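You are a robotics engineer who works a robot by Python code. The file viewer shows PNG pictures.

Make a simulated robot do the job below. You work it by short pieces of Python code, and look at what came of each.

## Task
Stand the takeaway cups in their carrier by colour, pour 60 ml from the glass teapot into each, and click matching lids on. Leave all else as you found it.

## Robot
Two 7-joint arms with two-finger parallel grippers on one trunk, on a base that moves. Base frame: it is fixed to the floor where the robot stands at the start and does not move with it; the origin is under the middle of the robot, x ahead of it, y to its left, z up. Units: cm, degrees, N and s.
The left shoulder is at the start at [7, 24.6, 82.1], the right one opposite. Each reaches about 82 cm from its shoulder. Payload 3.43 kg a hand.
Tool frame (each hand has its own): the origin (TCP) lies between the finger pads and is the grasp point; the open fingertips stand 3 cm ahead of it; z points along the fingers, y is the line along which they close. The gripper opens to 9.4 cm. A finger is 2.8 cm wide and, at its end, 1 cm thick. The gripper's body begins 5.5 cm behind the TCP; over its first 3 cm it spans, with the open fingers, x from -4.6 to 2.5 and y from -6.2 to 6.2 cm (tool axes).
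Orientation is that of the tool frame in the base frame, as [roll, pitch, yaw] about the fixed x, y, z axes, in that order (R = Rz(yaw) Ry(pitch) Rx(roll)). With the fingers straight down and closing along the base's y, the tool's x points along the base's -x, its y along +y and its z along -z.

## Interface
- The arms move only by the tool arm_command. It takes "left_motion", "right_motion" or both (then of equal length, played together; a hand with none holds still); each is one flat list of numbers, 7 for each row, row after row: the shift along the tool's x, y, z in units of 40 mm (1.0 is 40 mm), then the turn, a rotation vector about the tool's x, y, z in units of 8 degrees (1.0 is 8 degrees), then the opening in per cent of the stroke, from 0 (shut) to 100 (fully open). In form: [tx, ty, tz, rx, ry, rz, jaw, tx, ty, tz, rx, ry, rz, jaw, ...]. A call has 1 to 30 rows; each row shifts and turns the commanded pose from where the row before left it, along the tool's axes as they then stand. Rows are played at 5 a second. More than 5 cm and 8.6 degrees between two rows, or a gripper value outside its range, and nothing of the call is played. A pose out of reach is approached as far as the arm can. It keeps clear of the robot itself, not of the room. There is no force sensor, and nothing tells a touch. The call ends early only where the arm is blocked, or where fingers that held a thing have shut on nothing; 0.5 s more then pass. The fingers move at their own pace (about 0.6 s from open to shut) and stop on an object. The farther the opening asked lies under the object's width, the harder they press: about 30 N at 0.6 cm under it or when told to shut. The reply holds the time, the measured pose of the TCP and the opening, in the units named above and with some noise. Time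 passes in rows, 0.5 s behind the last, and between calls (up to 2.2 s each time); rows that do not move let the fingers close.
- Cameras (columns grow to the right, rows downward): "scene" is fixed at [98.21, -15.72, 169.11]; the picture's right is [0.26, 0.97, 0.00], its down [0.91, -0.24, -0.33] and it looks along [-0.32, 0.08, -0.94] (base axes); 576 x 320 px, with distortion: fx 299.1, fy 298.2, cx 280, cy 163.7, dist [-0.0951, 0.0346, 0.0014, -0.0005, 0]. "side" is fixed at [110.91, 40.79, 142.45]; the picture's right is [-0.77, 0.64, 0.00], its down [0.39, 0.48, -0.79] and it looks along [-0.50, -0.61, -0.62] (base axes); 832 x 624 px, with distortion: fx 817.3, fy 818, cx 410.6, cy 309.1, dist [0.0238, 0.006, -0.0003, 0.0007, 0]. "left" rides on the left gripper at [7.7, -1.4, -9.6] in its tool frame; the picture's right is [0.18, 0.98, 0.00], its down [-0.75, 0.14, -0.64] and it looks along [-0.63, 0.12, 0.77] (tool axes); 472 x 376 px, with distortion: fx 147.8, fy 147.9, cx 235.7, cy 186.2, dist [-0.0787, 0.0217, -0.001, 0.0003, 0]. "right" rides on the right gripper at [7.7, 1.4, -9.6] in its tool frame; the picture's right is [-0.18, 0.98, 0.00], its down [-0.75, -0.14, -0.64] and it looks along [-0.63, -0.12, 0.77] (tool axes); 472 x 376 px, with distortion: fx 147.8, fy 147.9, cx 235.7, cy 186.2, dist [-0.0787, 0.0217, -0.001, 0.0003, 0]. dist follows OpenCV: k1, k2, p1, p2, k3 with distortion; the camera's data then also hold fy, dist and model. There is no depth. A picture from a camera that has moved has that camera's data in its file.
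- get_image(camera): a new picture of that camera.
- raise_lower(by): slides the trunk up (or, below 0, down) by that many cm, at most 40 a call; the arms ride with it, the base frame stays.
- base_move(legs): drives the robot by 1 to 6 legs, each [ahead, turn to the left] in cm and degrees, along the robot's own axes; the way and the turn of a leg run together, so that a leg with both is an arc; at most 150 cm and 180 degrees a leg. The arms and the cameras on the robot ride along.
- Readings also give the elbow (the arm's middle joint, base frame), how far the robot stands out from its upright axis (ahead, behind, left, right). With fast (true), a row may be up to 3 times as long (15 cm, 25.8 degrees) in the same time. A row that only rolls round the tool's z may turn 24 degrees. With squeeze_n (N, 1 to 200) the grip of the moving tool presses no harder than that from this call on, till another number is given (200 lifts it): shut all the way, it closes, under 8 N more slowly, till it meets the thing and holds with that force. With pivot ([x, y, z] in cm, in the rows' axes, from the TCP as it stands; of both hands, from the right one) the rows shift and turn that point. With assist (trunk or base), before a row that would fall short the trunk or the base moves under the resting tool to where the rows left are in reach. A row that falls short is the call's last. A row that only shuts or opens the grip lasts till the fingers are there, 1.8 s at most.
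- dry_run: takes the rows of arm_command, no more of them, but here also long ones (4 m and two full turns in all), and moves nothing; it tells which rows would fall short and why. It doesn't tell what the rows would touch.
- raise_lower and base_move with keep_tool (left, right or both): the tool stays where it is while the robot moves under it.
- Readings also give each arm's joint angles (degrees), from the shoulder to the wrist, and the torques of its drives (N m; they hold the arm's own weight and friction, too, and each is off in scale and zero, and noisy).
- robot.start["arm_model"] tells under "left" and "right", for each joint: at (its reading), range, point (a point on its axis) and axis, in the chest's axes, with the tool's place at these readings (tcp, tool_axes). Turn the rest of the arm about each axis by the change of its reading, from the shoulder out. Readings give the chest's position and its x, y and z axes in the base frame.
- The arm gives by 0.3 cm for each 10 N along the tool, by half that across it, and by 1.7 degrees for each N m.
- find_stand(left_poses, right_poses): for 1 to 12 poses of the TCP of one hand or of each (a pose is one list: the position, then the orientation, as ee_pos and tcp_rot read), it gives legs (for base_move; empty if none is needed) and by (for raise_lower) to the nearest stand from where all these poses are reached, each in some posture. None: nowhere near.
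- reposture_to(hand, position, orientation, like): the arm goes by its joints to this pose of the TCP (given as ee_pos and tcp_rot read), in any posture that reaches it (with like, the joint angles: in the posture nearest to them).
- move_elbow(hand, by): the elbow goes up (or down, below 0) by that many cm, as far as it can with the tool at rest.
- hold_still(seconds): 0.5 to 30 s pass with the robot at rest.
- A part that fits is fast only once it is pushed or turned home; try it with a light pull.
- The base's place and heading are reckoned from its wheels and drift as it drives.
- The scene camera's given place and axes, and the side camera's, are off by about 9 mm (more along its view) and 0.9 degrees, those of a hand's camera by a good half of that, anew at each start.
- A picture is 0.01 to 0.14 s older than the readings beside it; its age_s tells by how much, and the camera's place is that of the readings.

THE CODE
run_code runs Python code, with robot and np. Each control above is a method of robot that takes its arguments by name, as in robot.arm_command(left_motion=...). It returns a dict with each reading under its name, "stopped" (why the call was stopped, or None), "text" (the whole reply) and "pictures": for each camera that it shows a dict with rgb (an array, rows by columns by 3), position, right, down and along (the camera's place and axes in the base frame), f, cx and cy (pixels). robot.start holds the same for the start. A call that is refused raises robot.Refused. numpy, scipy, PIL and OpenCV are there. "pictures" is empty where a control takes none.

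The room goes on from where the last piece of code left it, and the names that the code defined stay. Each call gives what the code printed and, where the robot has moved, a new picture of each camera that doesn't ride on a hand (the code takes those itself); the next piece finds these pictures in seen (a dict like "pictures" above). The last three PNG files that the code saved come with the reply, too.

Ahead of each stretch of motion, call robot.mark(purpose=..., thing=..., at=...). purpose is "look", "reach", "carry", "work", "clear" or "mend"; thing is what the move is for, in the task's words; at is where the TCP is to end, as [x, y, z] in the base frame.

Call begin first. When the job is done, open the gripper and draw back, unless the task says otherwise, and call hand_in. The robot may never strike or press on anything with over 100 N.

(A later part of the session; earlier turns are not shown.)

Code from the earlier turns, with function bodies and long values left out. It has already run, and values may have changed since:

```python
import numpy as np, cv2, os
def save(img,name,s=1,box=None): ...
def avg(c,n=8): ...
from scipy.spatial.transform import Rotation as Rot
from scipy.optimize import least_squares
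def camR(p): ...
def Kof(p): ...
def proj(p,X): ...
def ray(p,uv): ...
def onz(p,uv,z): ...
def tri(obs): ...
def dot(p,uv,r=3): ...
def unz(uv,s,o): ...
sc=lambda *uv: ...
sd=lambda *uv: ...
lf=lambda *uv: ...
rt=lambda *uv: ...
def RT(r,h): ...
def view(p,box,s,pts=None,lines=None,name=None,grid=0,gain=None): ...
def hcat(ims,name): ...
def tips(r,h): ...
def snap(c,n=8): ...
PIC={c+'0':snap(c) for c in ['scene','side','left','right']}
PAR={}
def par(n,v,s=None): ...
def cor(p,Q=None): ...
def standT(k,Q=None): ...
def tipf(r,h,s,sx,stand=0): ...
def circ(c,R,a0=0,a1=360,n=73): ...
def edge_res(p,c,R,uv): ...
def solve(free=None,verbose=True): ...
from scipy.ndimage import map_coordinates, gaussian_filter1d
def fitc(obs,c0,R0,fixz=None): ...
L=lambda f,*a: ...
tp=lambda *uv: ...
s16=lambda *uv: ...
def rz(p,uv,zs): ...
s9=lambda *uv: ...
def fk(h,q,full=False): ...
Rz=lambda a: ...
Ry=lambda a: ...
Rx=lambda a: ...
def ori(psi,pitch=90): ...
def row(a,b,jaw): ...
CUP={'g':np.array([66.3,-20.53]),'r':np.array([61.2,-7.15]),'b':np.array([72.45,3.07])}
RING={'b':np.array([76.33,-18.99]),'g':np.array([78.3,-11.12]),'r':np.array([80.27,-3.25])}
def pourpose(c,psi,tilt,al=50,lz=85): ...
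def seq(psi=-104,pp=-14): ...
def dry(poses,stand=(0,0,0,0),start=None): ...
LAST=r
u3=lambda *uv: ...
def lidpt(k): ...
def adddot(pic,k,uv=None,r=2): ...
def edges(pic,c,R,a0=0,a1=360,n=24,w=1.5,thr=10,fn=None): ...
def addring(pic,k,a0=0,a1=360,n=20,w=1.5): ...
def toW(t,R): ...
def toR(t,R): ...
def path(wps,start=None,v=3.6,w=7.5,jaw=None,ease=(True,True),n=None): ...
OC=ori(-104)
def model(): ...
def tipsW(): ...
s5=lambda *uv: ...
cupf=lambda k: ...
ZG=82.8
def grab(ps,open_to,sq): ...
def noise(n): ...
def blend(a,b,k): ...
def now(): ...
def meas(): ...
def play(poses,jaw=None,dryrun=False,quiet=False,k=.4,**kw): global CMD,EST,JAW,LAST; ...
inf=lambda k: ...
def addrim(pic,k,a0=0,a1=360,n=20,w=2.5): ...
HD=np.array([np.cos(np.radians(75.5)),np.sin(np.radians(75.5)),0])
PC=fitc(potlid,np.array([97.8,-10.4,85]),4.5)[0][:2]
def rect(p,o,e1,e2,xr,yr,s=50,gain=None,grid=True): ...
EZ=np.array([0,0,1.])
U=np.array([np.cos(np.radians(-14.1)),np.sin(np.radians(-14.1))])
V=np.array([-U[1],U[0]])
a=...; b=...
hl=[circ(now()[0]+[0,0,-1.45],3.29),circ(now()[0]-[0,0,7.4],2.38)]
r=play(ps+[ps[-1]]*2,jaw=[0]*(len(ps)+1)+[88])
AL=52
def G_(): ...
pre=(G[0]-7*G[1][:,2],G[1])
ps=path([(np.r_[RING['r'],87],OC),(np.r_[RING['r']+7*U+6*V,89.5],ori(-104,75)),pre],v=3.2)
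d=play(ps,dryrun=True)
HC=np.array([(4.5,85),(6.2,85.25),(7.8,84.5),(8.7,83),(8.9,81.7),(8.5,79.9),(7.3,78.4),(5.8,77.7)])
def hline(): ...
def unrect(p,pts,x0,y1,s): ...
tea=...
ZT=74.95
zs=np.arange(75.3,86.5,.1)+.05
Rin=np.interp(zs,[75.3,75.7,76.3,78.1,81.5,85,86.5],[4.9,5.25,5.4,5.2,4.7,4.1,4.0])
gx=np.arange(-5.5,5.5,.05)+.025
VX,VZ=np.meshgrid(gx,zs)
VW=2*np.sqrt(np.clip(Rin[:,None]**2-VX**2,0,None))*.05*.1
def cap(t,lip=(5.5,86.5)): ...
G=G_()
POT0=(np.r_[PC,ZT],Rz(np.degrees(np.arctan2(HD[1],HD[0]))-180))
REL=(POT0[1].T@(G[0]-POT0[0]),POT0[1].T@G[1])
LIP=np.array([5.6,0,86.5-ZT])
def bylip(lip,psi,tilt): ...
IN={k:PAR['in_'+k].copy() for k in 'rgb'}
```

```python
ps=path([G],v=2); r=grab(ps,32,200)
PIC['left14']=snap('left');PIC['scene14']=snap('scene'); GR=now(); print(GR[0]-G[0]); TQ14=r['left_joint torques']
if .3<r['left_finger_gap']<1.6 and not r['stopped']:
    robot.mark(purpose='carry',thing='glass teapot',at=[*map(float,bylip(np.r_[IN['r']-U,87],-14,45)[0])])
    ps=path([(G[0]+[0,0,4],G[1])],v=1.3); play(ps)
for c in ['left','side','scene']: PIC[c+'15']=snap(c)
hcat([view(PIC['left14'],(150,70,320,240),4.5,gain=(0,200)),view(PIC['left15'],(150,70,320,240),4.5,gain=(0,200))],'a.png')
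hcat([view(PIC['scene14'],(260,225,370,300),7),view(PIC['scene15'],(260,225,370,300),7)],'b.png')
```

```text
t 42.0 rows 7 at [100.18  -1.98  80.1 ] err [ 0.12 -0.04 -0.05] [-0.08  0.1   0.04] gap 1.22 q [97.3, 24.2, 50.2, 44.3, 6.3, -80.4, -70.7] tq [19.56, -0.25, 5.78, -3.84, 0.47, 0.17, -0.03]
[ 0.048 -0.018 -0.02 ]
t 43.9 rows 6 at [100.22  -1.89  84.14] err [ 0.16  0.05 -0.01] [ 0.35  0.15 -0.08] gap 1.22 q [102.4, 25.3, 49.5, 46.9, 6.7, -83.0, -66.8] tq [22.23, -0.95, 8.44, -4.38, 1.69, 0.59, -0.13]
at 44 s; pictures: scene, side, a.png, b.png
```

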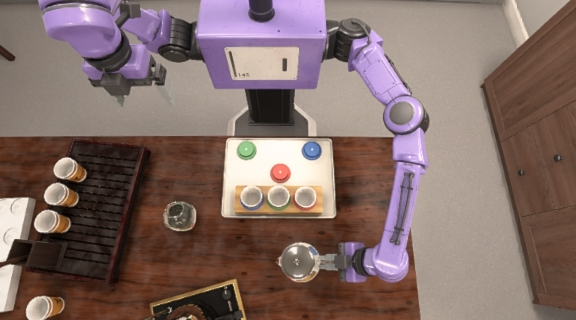

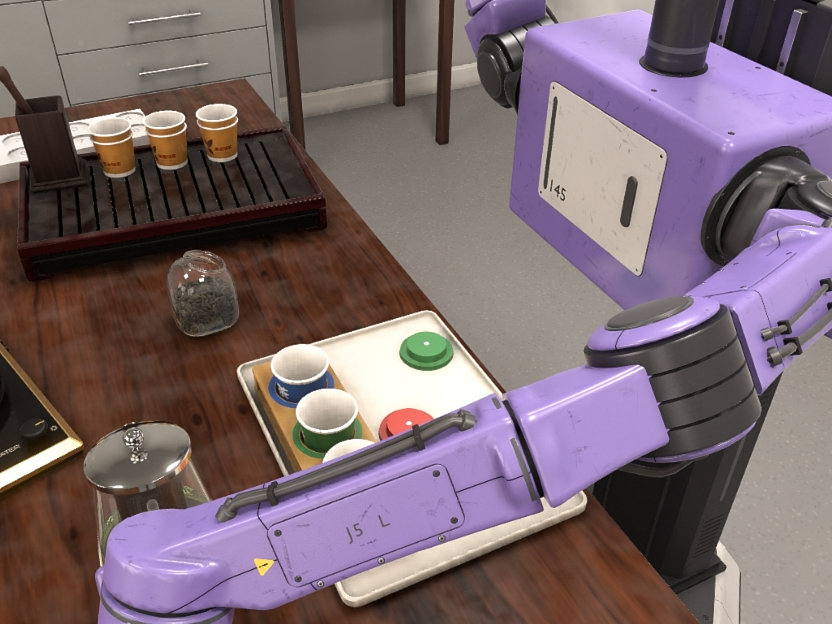

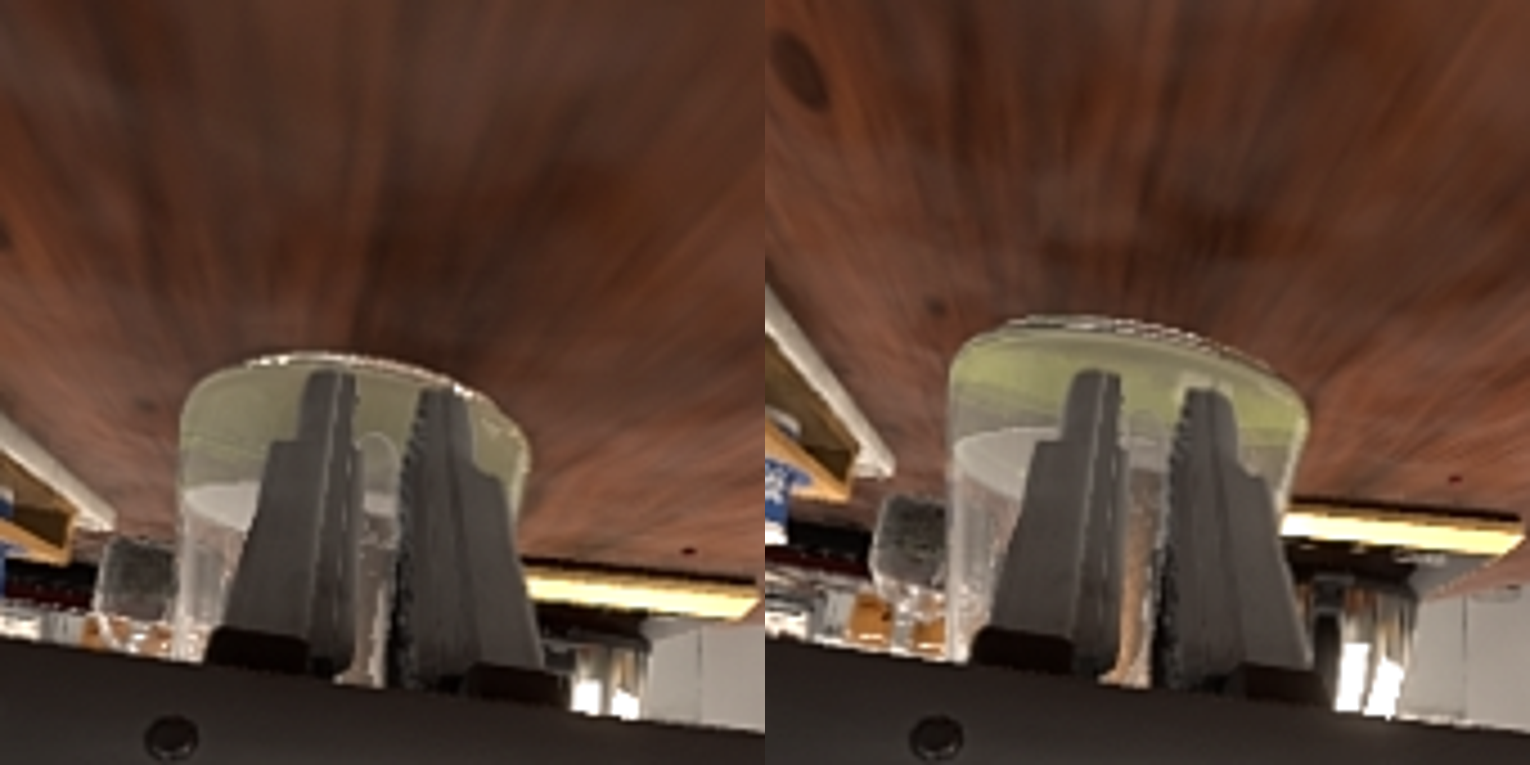

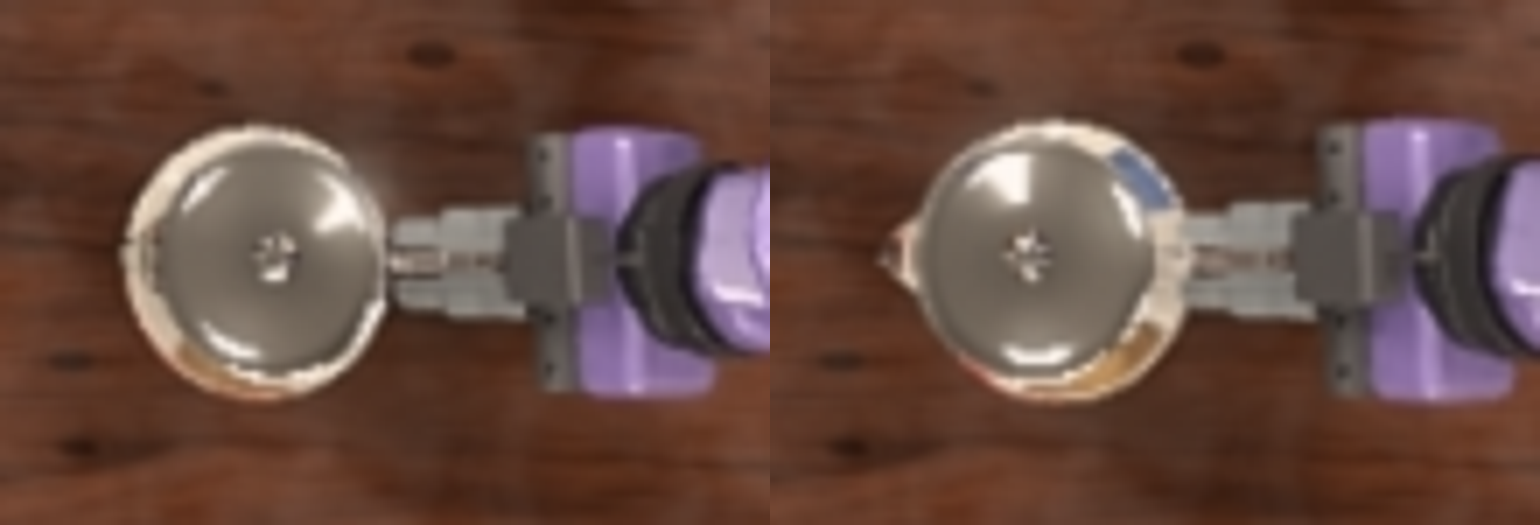

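```python
for c in ['left','side','scene']: PIC[c+'16']=snap(c)
print(np.abs(PIC['left16']['rgb'].astype(float)-PIC['left15']['rgb'])[130:200,185:275].mean())
PROF=np.array([(4.9,75.0),(5.45,75.35),(5.65,76.0),(5.62,77),(5.35,79),(5.0,81.5),(4.4,85),(4.3,86.2),(4.45,87.05)])-[0,ZT]
def potlines(T,full=True):
    t,R=T; Ls=[circ([0,0,87.05-ZT],4.45),circ([0,0,76-ZT],5.65),np.c_[-HC[:,0],0*HC[:,0],HC[:,1]-ZT],np.array([[4.2,1.1,LIP[2]],LIP,[4.2,-1.1,LIP[2]]]),circ([0,0,88.8-ZT],.85)]
    return [l@R.T+t for l in Ls]
def potT(slip,tool=None,piv=(0,0)):
    t,R=tool or now(); Rp=R@REL[1].T; pv=np.array([piv[0],0,piv[1]]); R2=Rp@Ry(slip); return (t+Rp@pv-R2@(REL[0]+pv),R2)
T=potT(11)
hcat([view(cor('side16'),(70,405,230,530),6,lines=potlines(T)),view(cor('scene16'),(270,235,340,290),10,lines=potlines(T))],'a.png')
view(cor('left16'),(170,120,300,230),8,lines=potlines(T)+[circ([0,0,.4],5.45)@T[1].T+T[0]],name='b.png',gain=(0,200))
print(min(l[:,2].min() for l in potlines(T)))
```

```text
1.4552910052910053
77.3256308787884
at 44 s; pictures: a.png, b.png
```

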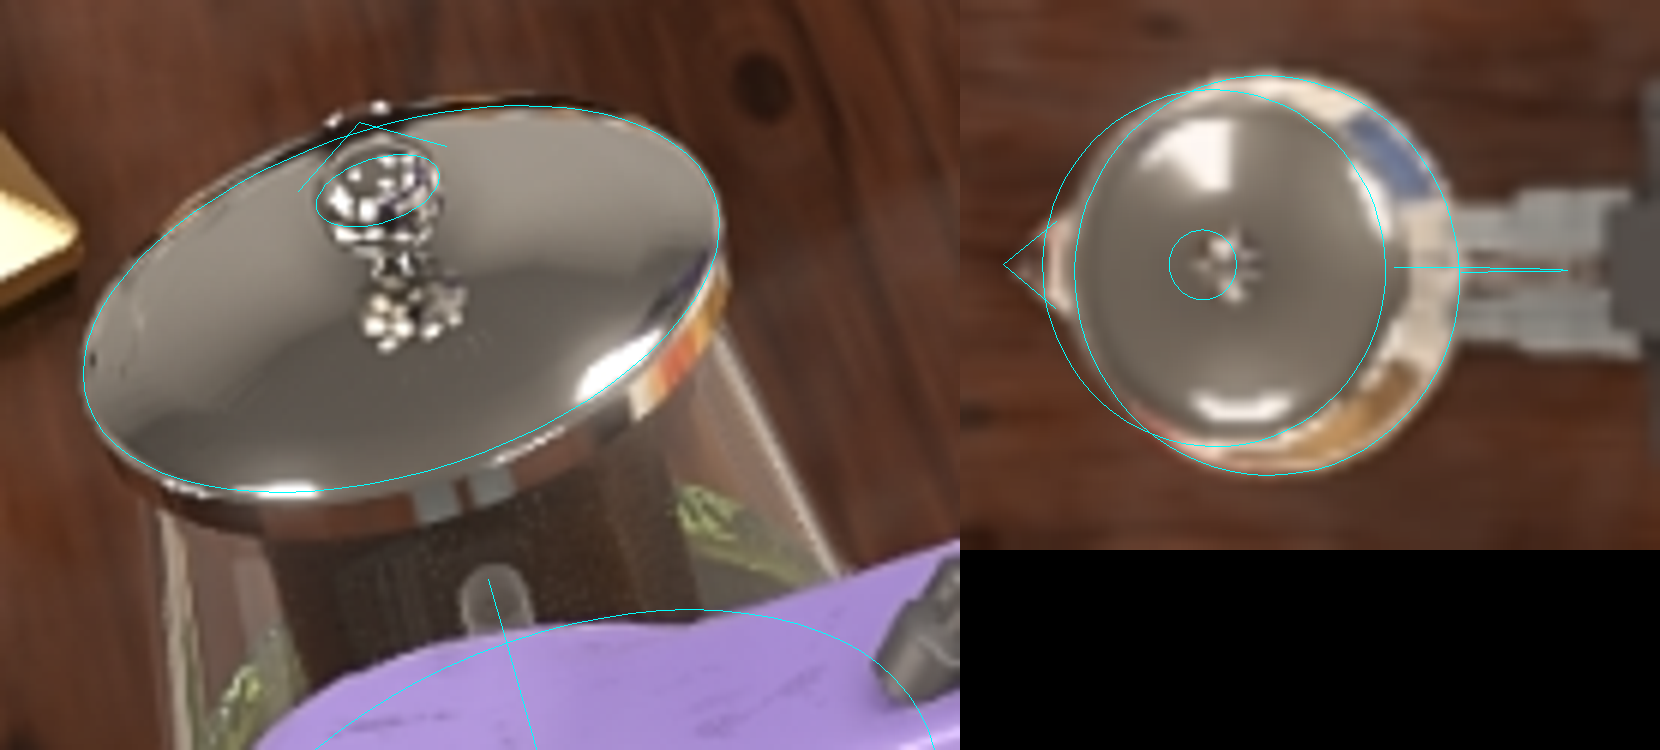

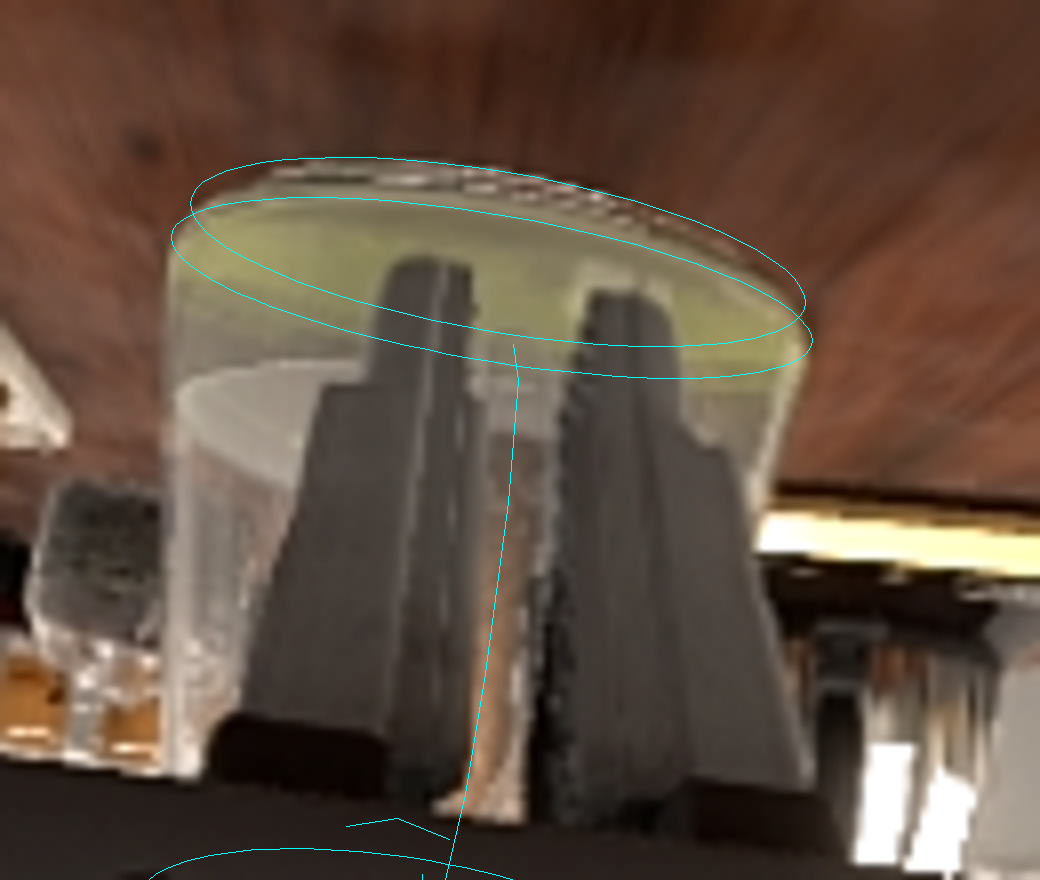

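```python
REL0=REL
T=potT(9.7); t,R=now(); REL=(T[1].T@(t-T[0]),T[1].T@R)
def potof(tool): R=tool[1]@REL[1].T; return tool[0]-R@REL[0],R
zz=np.linspace(.05,12.1,30); CL=np.concatenate([circ([0,0,z],np.interp(z,PROF[:,1],PROF[:,0]),n=37) for z in zz]+[np.array([LIP,[5,0,10.9]])])
def clear(T):
    X=CL@T[1].T+T[0]
    cyl=lambda c,R,z: np.hypot(np.clip(np.linalg.norm(X[:,:2]-c,axis=1)-R,0,None),np.clip(X[:,2]-z,0,None)).min()
    d=X[:,:2]-RING['g']
    box=np.sqrt(np.clip(abs(d@U)-4.3,0,None)**2+np.clip(abs(d@V)-13.6,0,None)**2+np.clip(X[:,2]-79.2,0,None)**2).min()
    return np.round([min(cyl(IN[k],3.3,82.55) for k in IN),box,min(cyl(PAR['lid_'+k],3.45,76.95) for k in IN),X[:,2].min()-ZT],1)
def tiltof(T): return np.degrees(np.arccos(T[1][2,2]))
PSI=-14.1
def lipat(k,back,z): return np.r_[IN[k]-back*U,z]
for tl,z in [(45,87.5),(45,87),(50,86),(55,85),(55,85.5),(60,84.6),(65,84.4),(70,84.4),(80,84.6)]: print(tl,z,clear(potof(bylip(lipat('g',1,z),PSI,tl))))
uvz=lambda u,v,z: np.r_[u*U+v*V,z]
def bytcp(t,psi,tilt): return (np.asarray(t,float),Rz(psi)@Ry(tilt)@REL[1])
end=bylip(lipat('r',1,87.3),PSI,45); print(end[0][:2]@U,end[0][:2]@V,end[0][2])
ps=path([bytcp(uvz(94,24,90.5),-97,11),bytcp(uvz(80,25,94),-62,20),bytcp(uvz(67,20,94),-28,35),end],v=2.6,w=6)
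print(len(ps),np.array([clear(potof(p)) for p in ps]).min(0)); d=play(ps,dryrun=True); print(d)
assert 'every row' in d and np.array([clear(potof(p)) for p in ps]).min(0)[:3].min()>1.2
play(ps)
for c in ['left','side','scene']: PIC[c+'17']=snap(c)
T=potof(now())
hcat([view(cor('side17'),(290,320,510,530),4.5,lines=potlines(T)),view(cor('scene17'),(270,140,350,220),8,lines=potlines(T))],'a.png')
hcat([view(PIC['left16'],(150,70,320,240),4.5,gain=(0,200)),view(PIC['left17'],(150,70,320,240),4.5)],'b.png')
```

```text
45 87.5 [2.4 3.7 2.8 4.8]
45 87 [2.1 3.4 2.3 4.3]
50 86 [1.9 3.4 2.  4. ]
55 85 [1.6 3.3 1.8 3.8]
55 85.5 [1.9 3.7 2.3 4.3]
60 84.6 [1.5 3.6 2.2 4.2]
65 84.4 [1.6 3.9 2.9 4.9]
70 84.4 [1.9 4.4 3.8 5.8]
80 84.6 [2.1 5.4 5.8 7.8]
63.24170949817496 16.40044988639237 92.85078823231439
21 [0.  2.5 3.4 2.7]
every row is in reach
Traceback (most recent call last):
  File "code24", line 21, in <module>
    assert 'every row' in d and np.array([clear(potof(p)) for p in ps]).min(0)[:3].min()>1.2
           ^^^^^^^^^^^^^^^^^^^^^^^^^^^^^^^^^^^^^^^^^^^^^^^^^^^^^^^^^^^^^^^^^^^^^^^^^^^^^^^^^
AssertionError
at 44 s; pictures: scene, side
```

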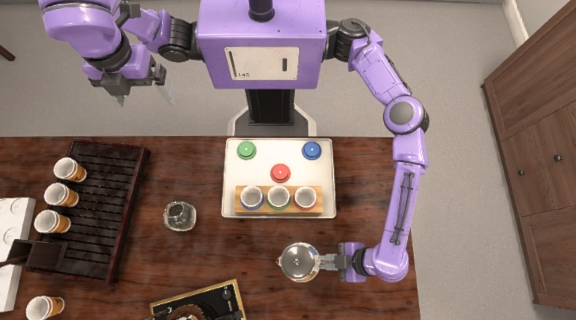

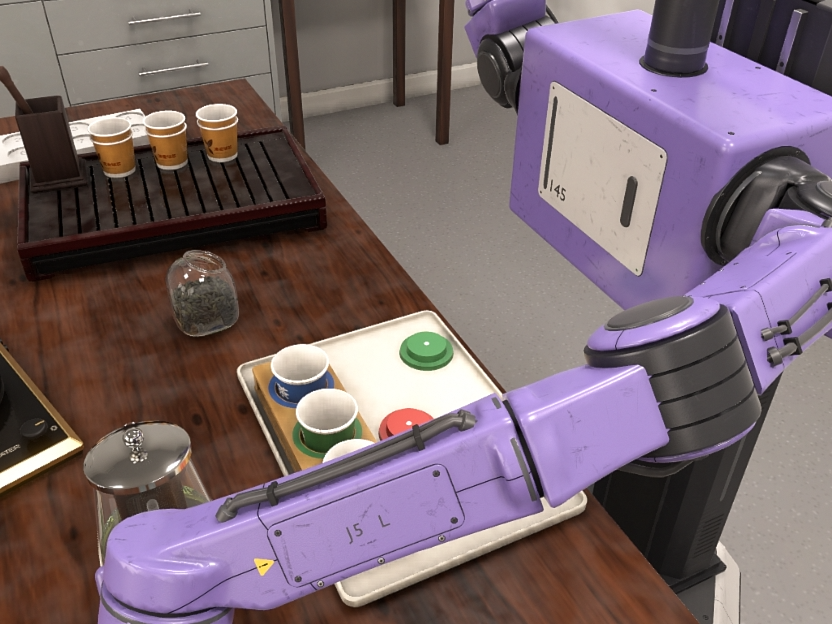

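```python
ps=path([bytcp(uvz(94,24,91.5),-97,10),bytcp(uvz(79,25,96),-62,15),bytcp(uvz(66,20.5,96),-28,30),end],v=2.6,w=6)
cl=np.array([clear(potof(p)) for p in ps]); print(len(ps),cl[:,0],[round(tiltof(potof(p))) for p in ps]); d=play(ps,dryrun=True); print(d)
assert 'every row' in d and cl.min(0)[:3].min()>1.8
play(ps)
for c in ['left','side','scene']: PIC[c+'17']=snap(c)
T=potof(now())
hcat([view(cor('side17'),(290,320,510,530),4.5,lines=potlines(T)),view(cor('scene17'),(270,140,350,220),8,lines=potlines(T))],'a.png')
hcat([view(PIC['left16'],(150,70,320,240),4.5,gain=(0,200)),view(PIC['left17'],(150,70,320,240),4.5)],'b.png')
```

```text
22 [9.8 9.4 8.7 8.1 7.4 6.8 6.4 6.1 6.  5.8 5.3 4.7 4.2 3.7 3.2 2.7 2.3 2.3 2.6 2.6 2.5 2.3] [10, 10, 10, 10, 10, 11, 11, 12, 13, 14, 16, 17, 19, 22, 24, 27, 30, 34, 38, 41, 44, 45]
every row is in reach
t 48.9 rows 22 at [65.24  0.57 92.81] err [-0.09  0.07 -0.04] [-0.34  0.29 -0.01] gap 1.22 q [150.8, 42.7, 52.7, 138.5, -33.2, -79.7, 97.5] tq [9.78, -0.74, 7.38, -5.48, -0.52, -0.06, -0.11]
at 49 s; pictures: scene, side, a.png, b.png
```

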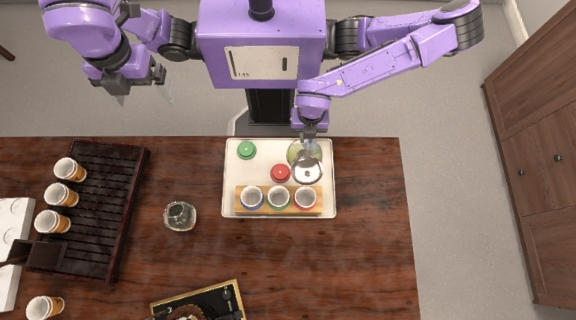

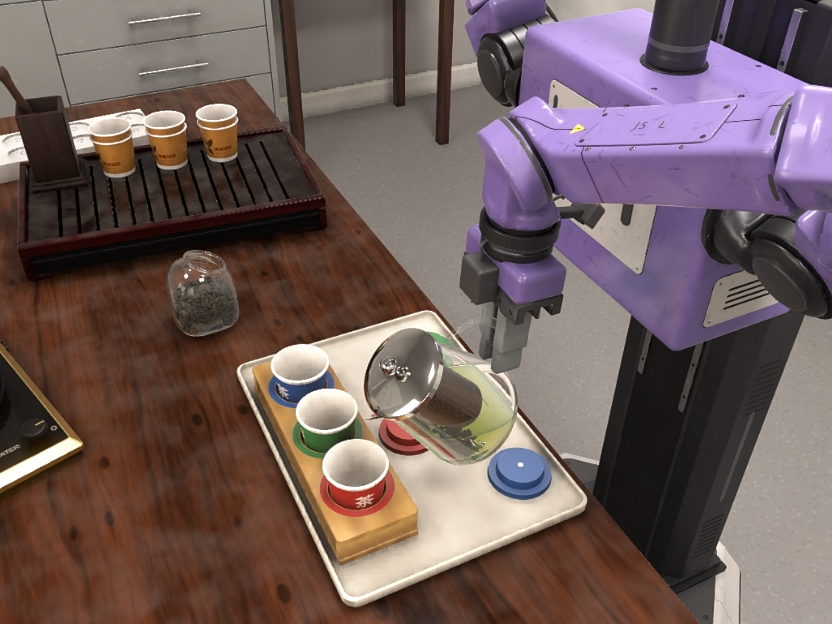

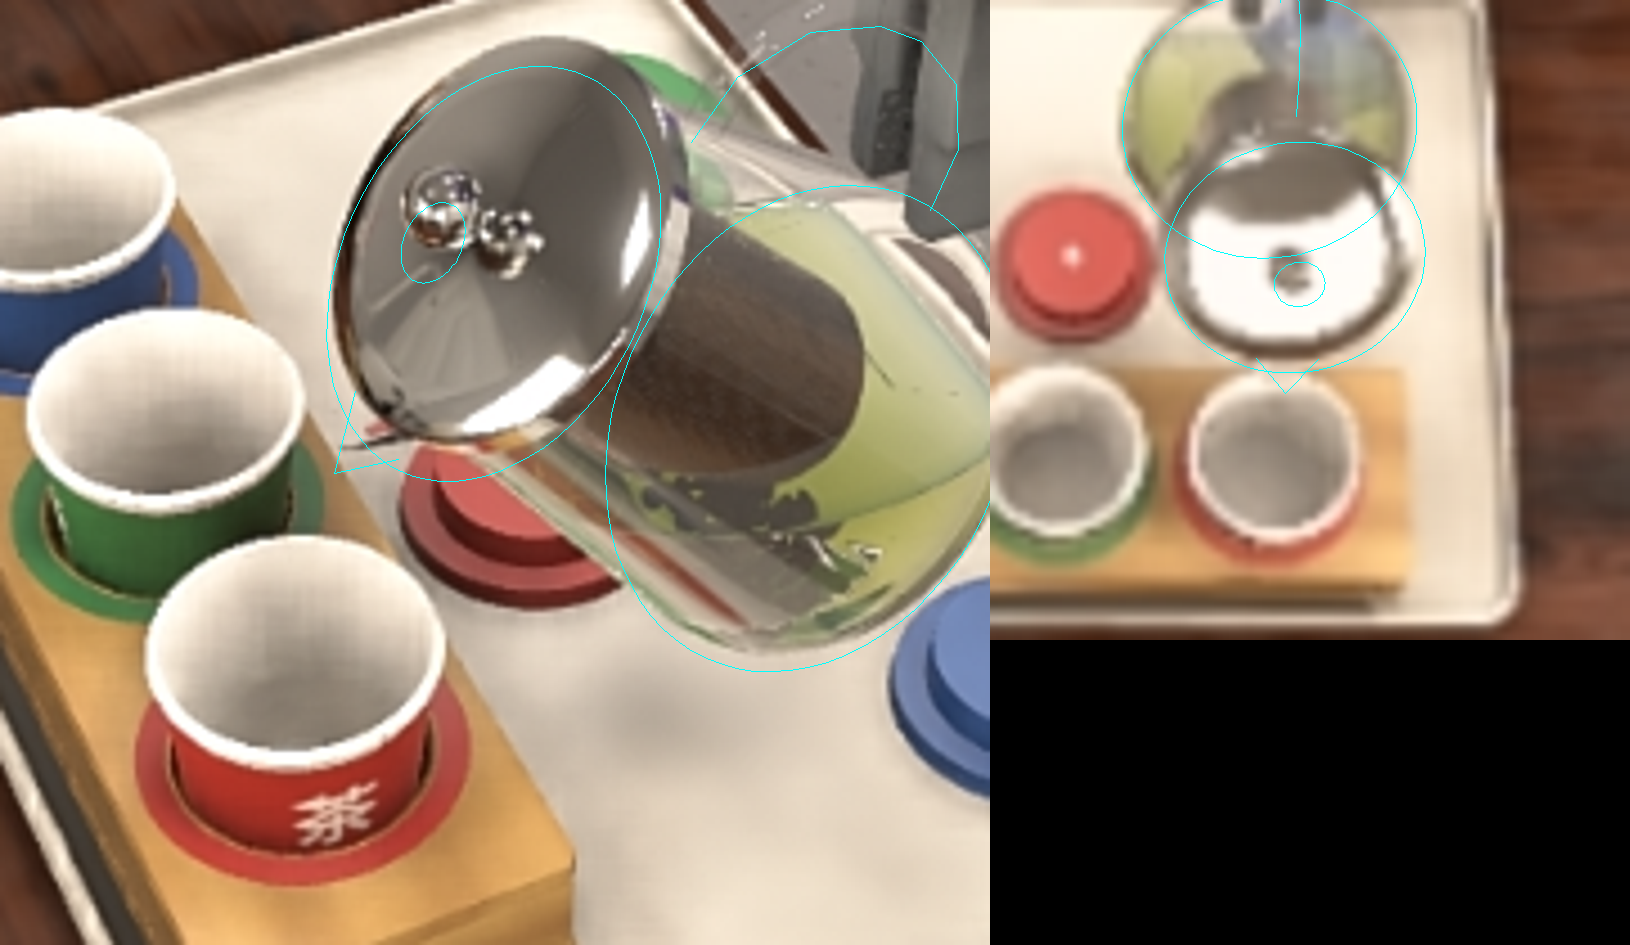

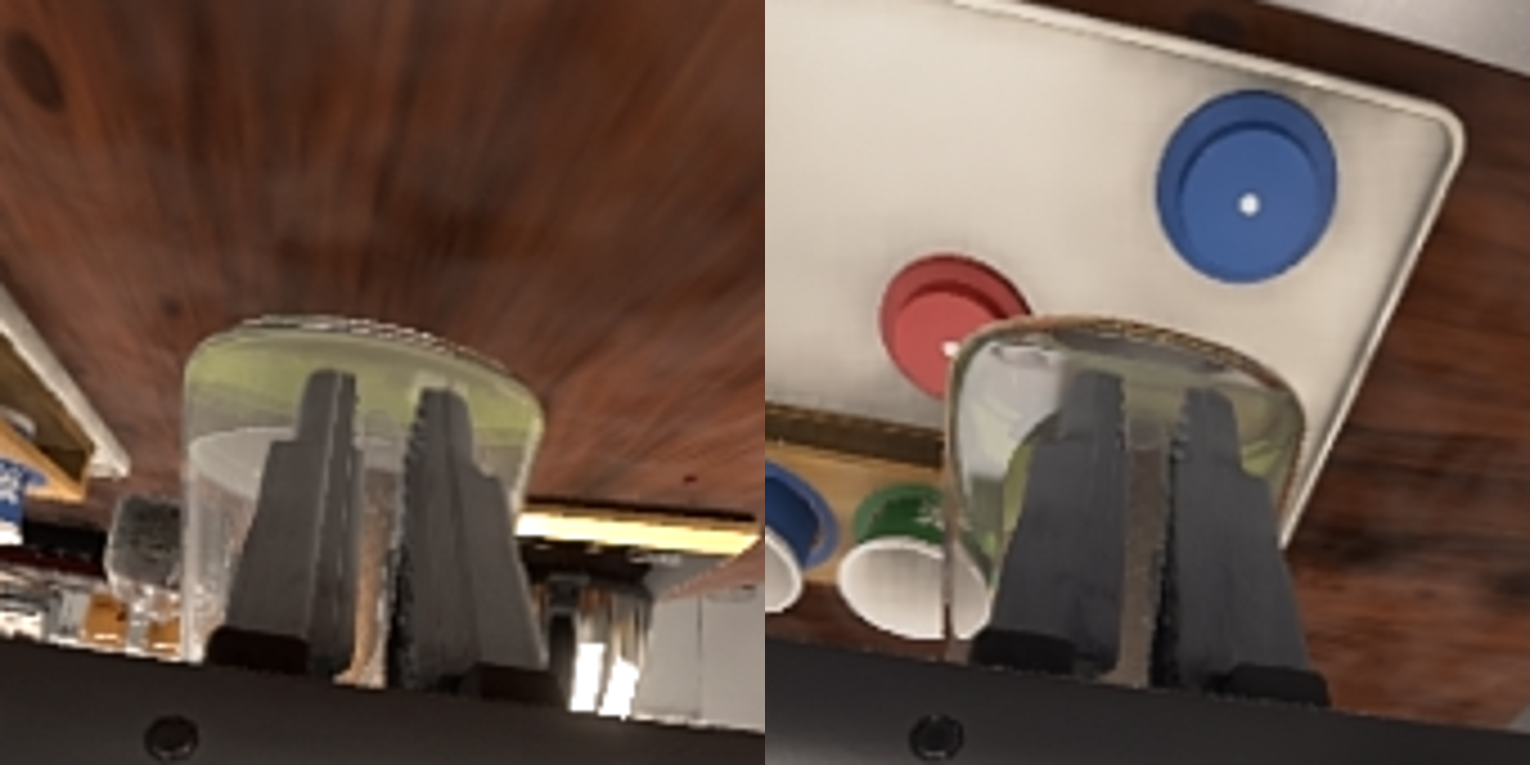

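```python
def fitpot(T,pts,circs):
    def mk(x): R=T[1]@Rot.from_rotvec(np.radians(x[3:])).as_matrix(); c=np.array([0,0,7.]); return T[0]+T[1]@(x[:3]+c)-R@c,R
    def res(x):
        t,R=mk(x); o=[x/np.array([1,1,1,3,5,3])]
        for p,X,uv in pts: o.append((proj(cor(p),R@X+t)[0]-uv)/.5)
        for p,c,rad,uvs in circs:
            q=proj(cor(p),circ(c,rad,n=361)@R.T+t)
            for uv in uvs:
                i=np.argmin(np.linalg.norm(q[:-1]-uv,axis=1)); tt=q[i+1]-q[i]; tt/=np.linalg.norm(tt); e=uv-q[i]; o.append([(e[0]*tt[1]-e[1]*tt[0])/.8])
        return np.concatenate(o)
    r=least_squares(res,np.zeros(6),loss='soft_l1'); print(np.round(r.x,2),r.cost); return mk(r.x)
a_=lambda *uv:unz(uv,4.5,(290,320)); b_=lambda u,v:unz((u-990,v),8,(270,140))
KN=np.array([0,0,88.8-ZT])
T=fitpot(potof(now()),[('side17',KN,a_(442,208)),('scene17',KN,b_(1290,270))],
 [('side17',[0,0,87.05-ZT],4.47,L(a_,(550,36),(450,68),(365,170),(335,290),(370,400),(460,440))),('scene17',[0,0,87.05-ZT],4.47,L(b_,(1165,250),(1290,360),(1415,250))),
  ('side17',[0,0,76-ZT],5.65,L(a_,(760,653),(680,625))),('scene17',[0,0,76-ZT],5.65,L(b_,(1118,120),(1408,120)))])
lip=T[1]@LIP+T[0]; print('tilt',tiltof(T),'lip',lip,(lip[:2]-IN['r'])@U,(lip[:2]-IN['r'])@V,Rot.from_matrix(T[1]).as_euler('ZYX',degrees=True))
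view(cor('side17'),(340,300,540,480),6,lines=potlines(T),name='a.png')
view(cor('side17'),(340,300,540,480),6,name='b.png')
for tl in (43,): 
  for Vv in (260,280,300):
    t=np.radians(tiltof(T)); h=(VZ-86.5)*np.cos(t)-(VX-5.6)*np.sin(t); o=np.argsort(h.ravel()); print(Vv,h.ravel()[o][np.searchsorted(np.cumsum(VW.ravel()[o]),Vv)]+lip[2])
# near edge of tea surface
for uv in [(850,522),(930,492),(780,532)]:
    for z in np.arange(84,88,.1):
        X=T[1].T@(onz(cor('side17'),a_(*uv),z)-T[0])
        if np.hypot(*X[:2])>np.interp(X[2]+ZT,zs,Rin): print(uv,round(z,1),X); break
```

```text
[-0.48 -0.29  0.11  0.65 -1.5  -0.18] 4.610349496665968
tilt 43.58236563075563 lip [79.051 -3.318 87.865] -1.294999349609246 -0.3607889133254034 [-14.522  43.582   0.242]
260 85.84885131739796
280 86.06163255880578
300 86.26948678356295
(850, 522) 86.1 [-0.029  5.171  3.735]
(930, 492) 86.1 [-1.452  5.128  2.381]
(780, 532) 86.2 [1.003 4.883 4.857]
at 49 s; pictures: a.png, b.png
```

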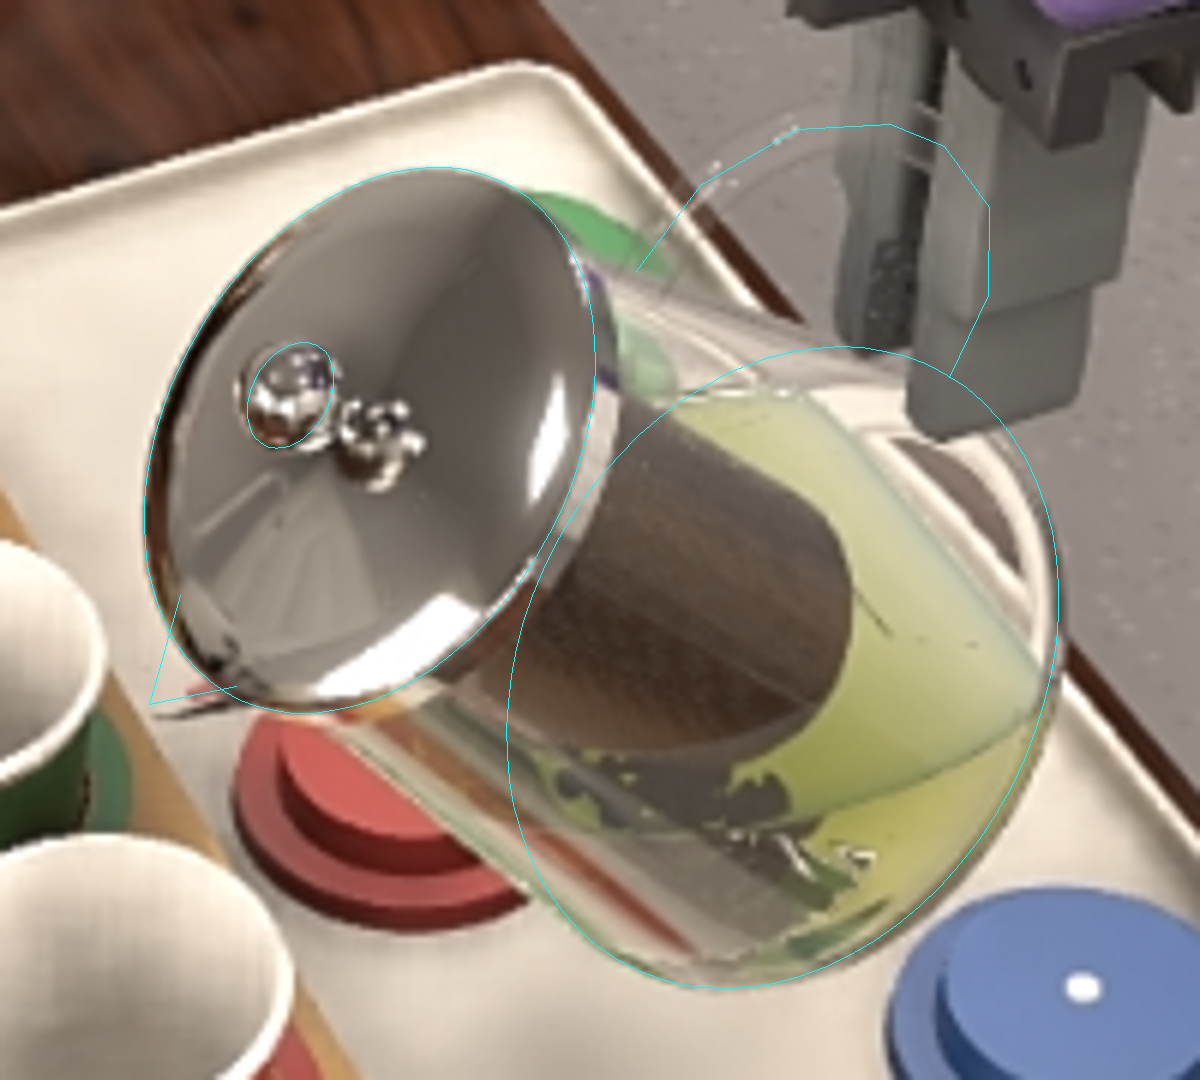

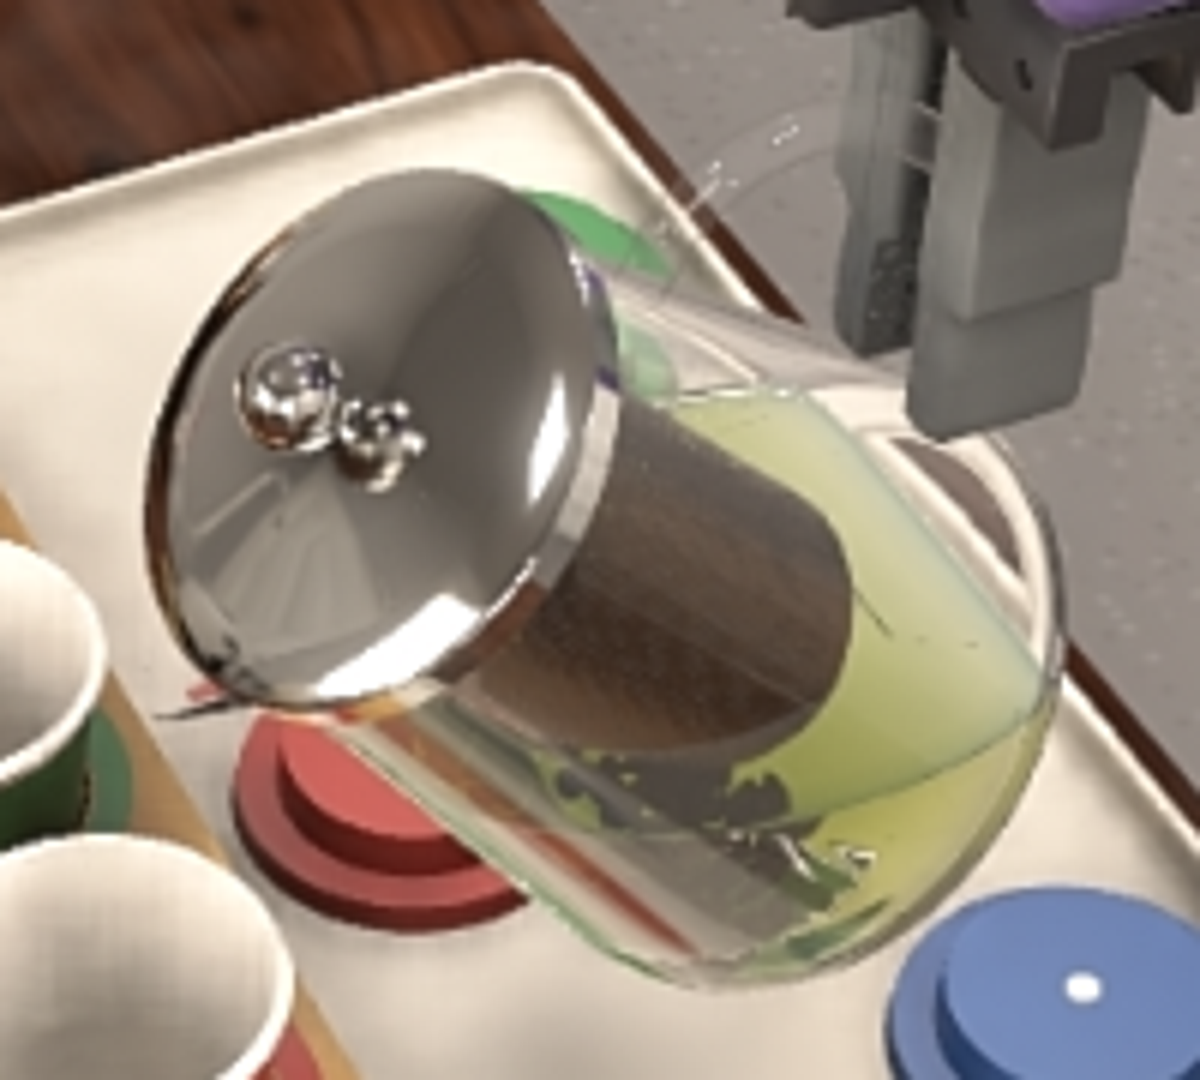

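```python
REL1=REL; t,R=now(); REL=(T[1].T@(t-T[0]),T[1].T@R)
ZIN=float(PAR['zin'][0]); ZB=ZIN-5.8
def rcup(z): return 2.36+(z-ZB)*(3.0-2.36)/5.8
def vol(z): h=z-ZB; a,b=2.36,rcup(z); return np.pi*h/3*(a*a+a*b+b*b)
SD=cor('side17'); SC=cor('scene17')
def green(rgb):
    a=rgb.astype(float); return (a[...,1]-.45*a[...,0]-.55*a[...,2])/(a.mean(-1)+10)
def prof(rgb,k,cam=None,a0=-30,a1=30):
    cam=cam or SD; g=green(rgb); d=IN[k]-cam['position'][:2]; a=np.degrees(np.arctan2(d[1],d[0])); Z=np.arange(ZB,ZIN-.3,.05); o=[]
    for z in Z:
        uv=proj(cam,circ(np.r_[IN[k],z],rcup(z),a+a0,a+a1,21)); o.append(np.median(map_coordinates(g,[uv[:,1],uv[:,0]],order=1)))
    return Z,np.array(o)
def incup(rgb,k,cam):
    m=np.zeros(rgb.shape[:2],np.uint8); cv2.fillPoly(m,[np.round(proj(cam,circ(np.r_[IN[k],ZIN],2.7))).astype(np.int32)],1); g=cv2.GaussianBlur(green(rgb),(0,0),1)[m>0]; return np.round([g.mean(),np.percentile(g,98)],3)
def lz(tl): return np.interp(tl,[45,50,55,60,65,80],[87,85.9,85.1,84.7,84.5,84.4])
TILT=tiltof(T)
def tiltto(k,tl,n,back=.7,quiet=True):
    global TILT
    r=play([bylip(lipat(k,back,lz(a)),PSI,a) for a in np.linspace(TILT,tl,n+1)[1:]],quiet=quiet,k=0); TILT=tl; return r
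def cam1(c): return robot.get_image(camera=c)['pictures'][c]
print('base',incup(cam1('side')['rgb'],'r',SD),incup(cam1('scene')['rgb'],'r',SC))
b1,b2=incup(PIC['side17']['rgb'],'r',SD),incup(PIC['scene17']['rgb'],'r',SC)
robot.mark(purpose='work',thing='pour 60 ml from the glass teapot into the red cup',at=[*map(float,bylip(lipat('r',.7,84.7),PSI,60)[0])])
play(path([bylip(lipat('r',.7,lz(50)),PSI,50),bylip(lipat('r',.7,lz(54)),PSI,54)],w=2,v=1)); TILT=54
SER=[]
while True:
    a,b=cam1('side'),cam1('scene'); g1,g2=incup(a['rgb'],'r',SD),incup(b['rgb'],'r',SC); SER.append((LAST['time'],TILT,a,b))
    print(LAST['time'],TILT,round(tiltof(potof(meas())),2),g1,g2)
    if g1[1]>b1[1]+.025 or g2[1]>b2[1]+.025 or TILT>=58 or LAST['stopped']: break
    tiltto('r',TILT+1.4,3)
hcat([view(s[2],(310,400,430,520),4) for s in SER[-3:]],'a.png')
hcat([view(s[3],(285,165,330,215),10) for s in SER[-3:]],'b.png')
```

```text
base [0.016 0.022] [0.01  0.019]
t 51.2 rows 8 at [66.94  0.28 92.62] err [-0.08 -0.05 -0.11] [-0.12 -0.18 -0.09] gap 1.22 q [145.7, 40.1, 51.3, 129.4, -23.3, -85.6, 91.0] tq [10.6, -1.27, 8.09, -5.7, 0.01, -0.05, -0.12]
51.2 54 53.8 [0.016 0.025] [0.001 0.013]
52.5 55.4 55.2 [0.017 0.026] [0.001 0.018]
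53.5 56.8 56.8 [0.016 0.024] [-0.002  0.016]
54.4 58.199999999999996 58.0 [0.016 0.025] [0.001 0.015]
at 54 s; pictures: scene, side, a.png, b.png
```

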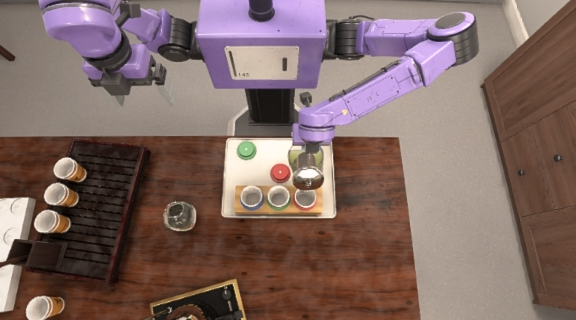

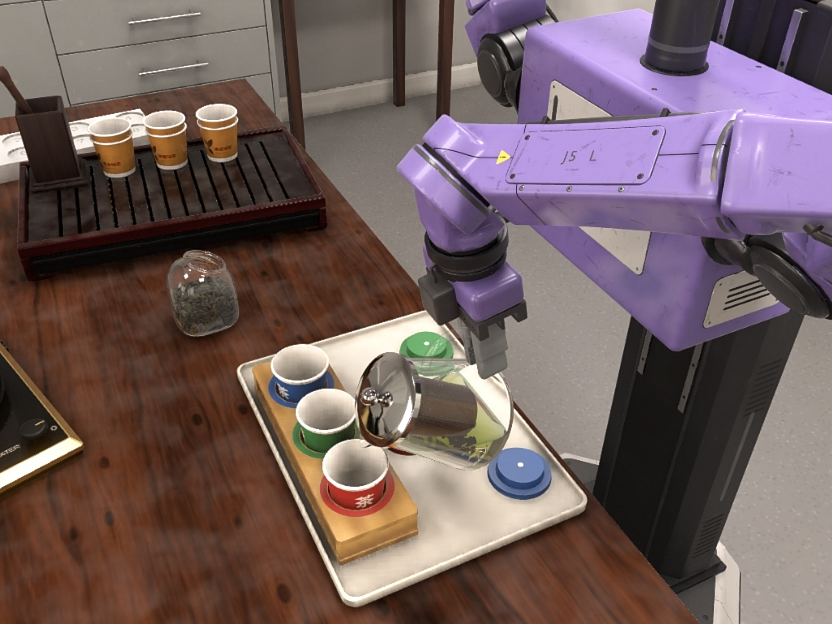

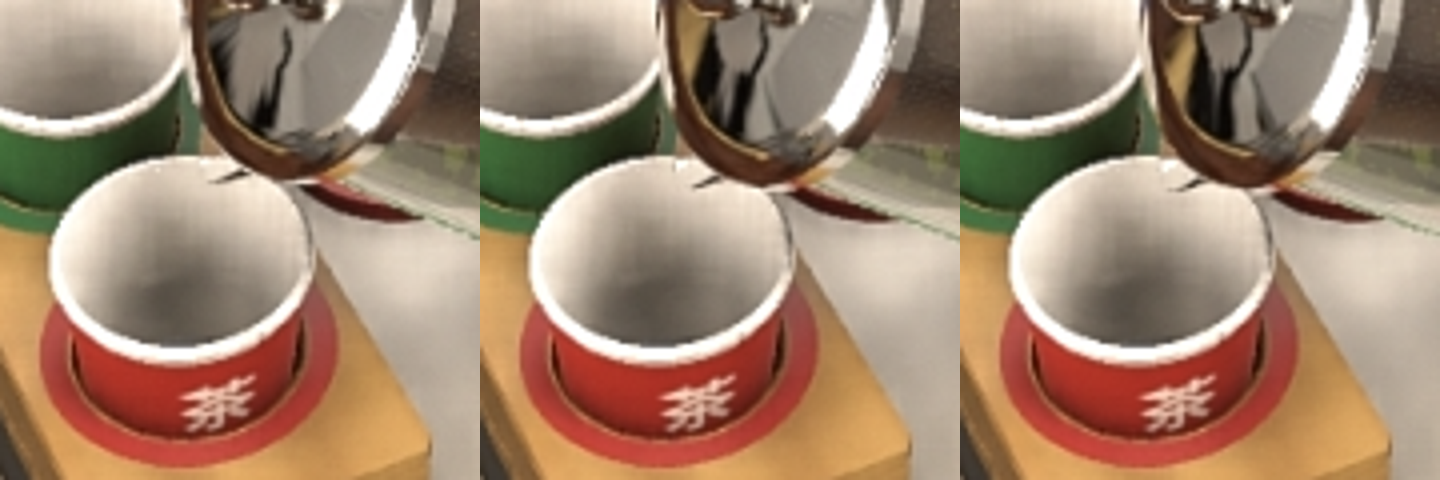

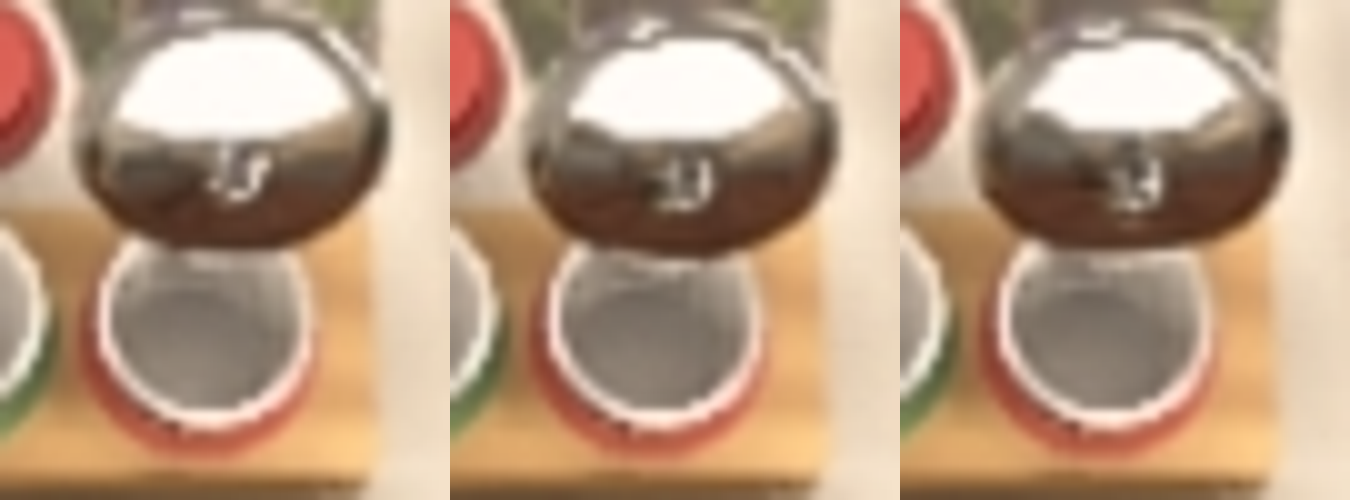

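```python
for c in ['left','side','scene']: PIC[c+'18']=snap(c,4)
T=potof(now())
view(cor('side18'),(315,340,525,520),6,lines=potlines(T)[:2]+potlines(T)[3:],name='a.png')
view(cor('left18'),(130,70,340,240),5,name='b.png')
print(incup(PIC['side18']['rgb'],'r',SD),incup(PIC['scene18']['rgb'],'r',SC))
```

```text
[0.017 0.025] [0.001 0.014]
at 54 s; pictures: a.png, b.png
```

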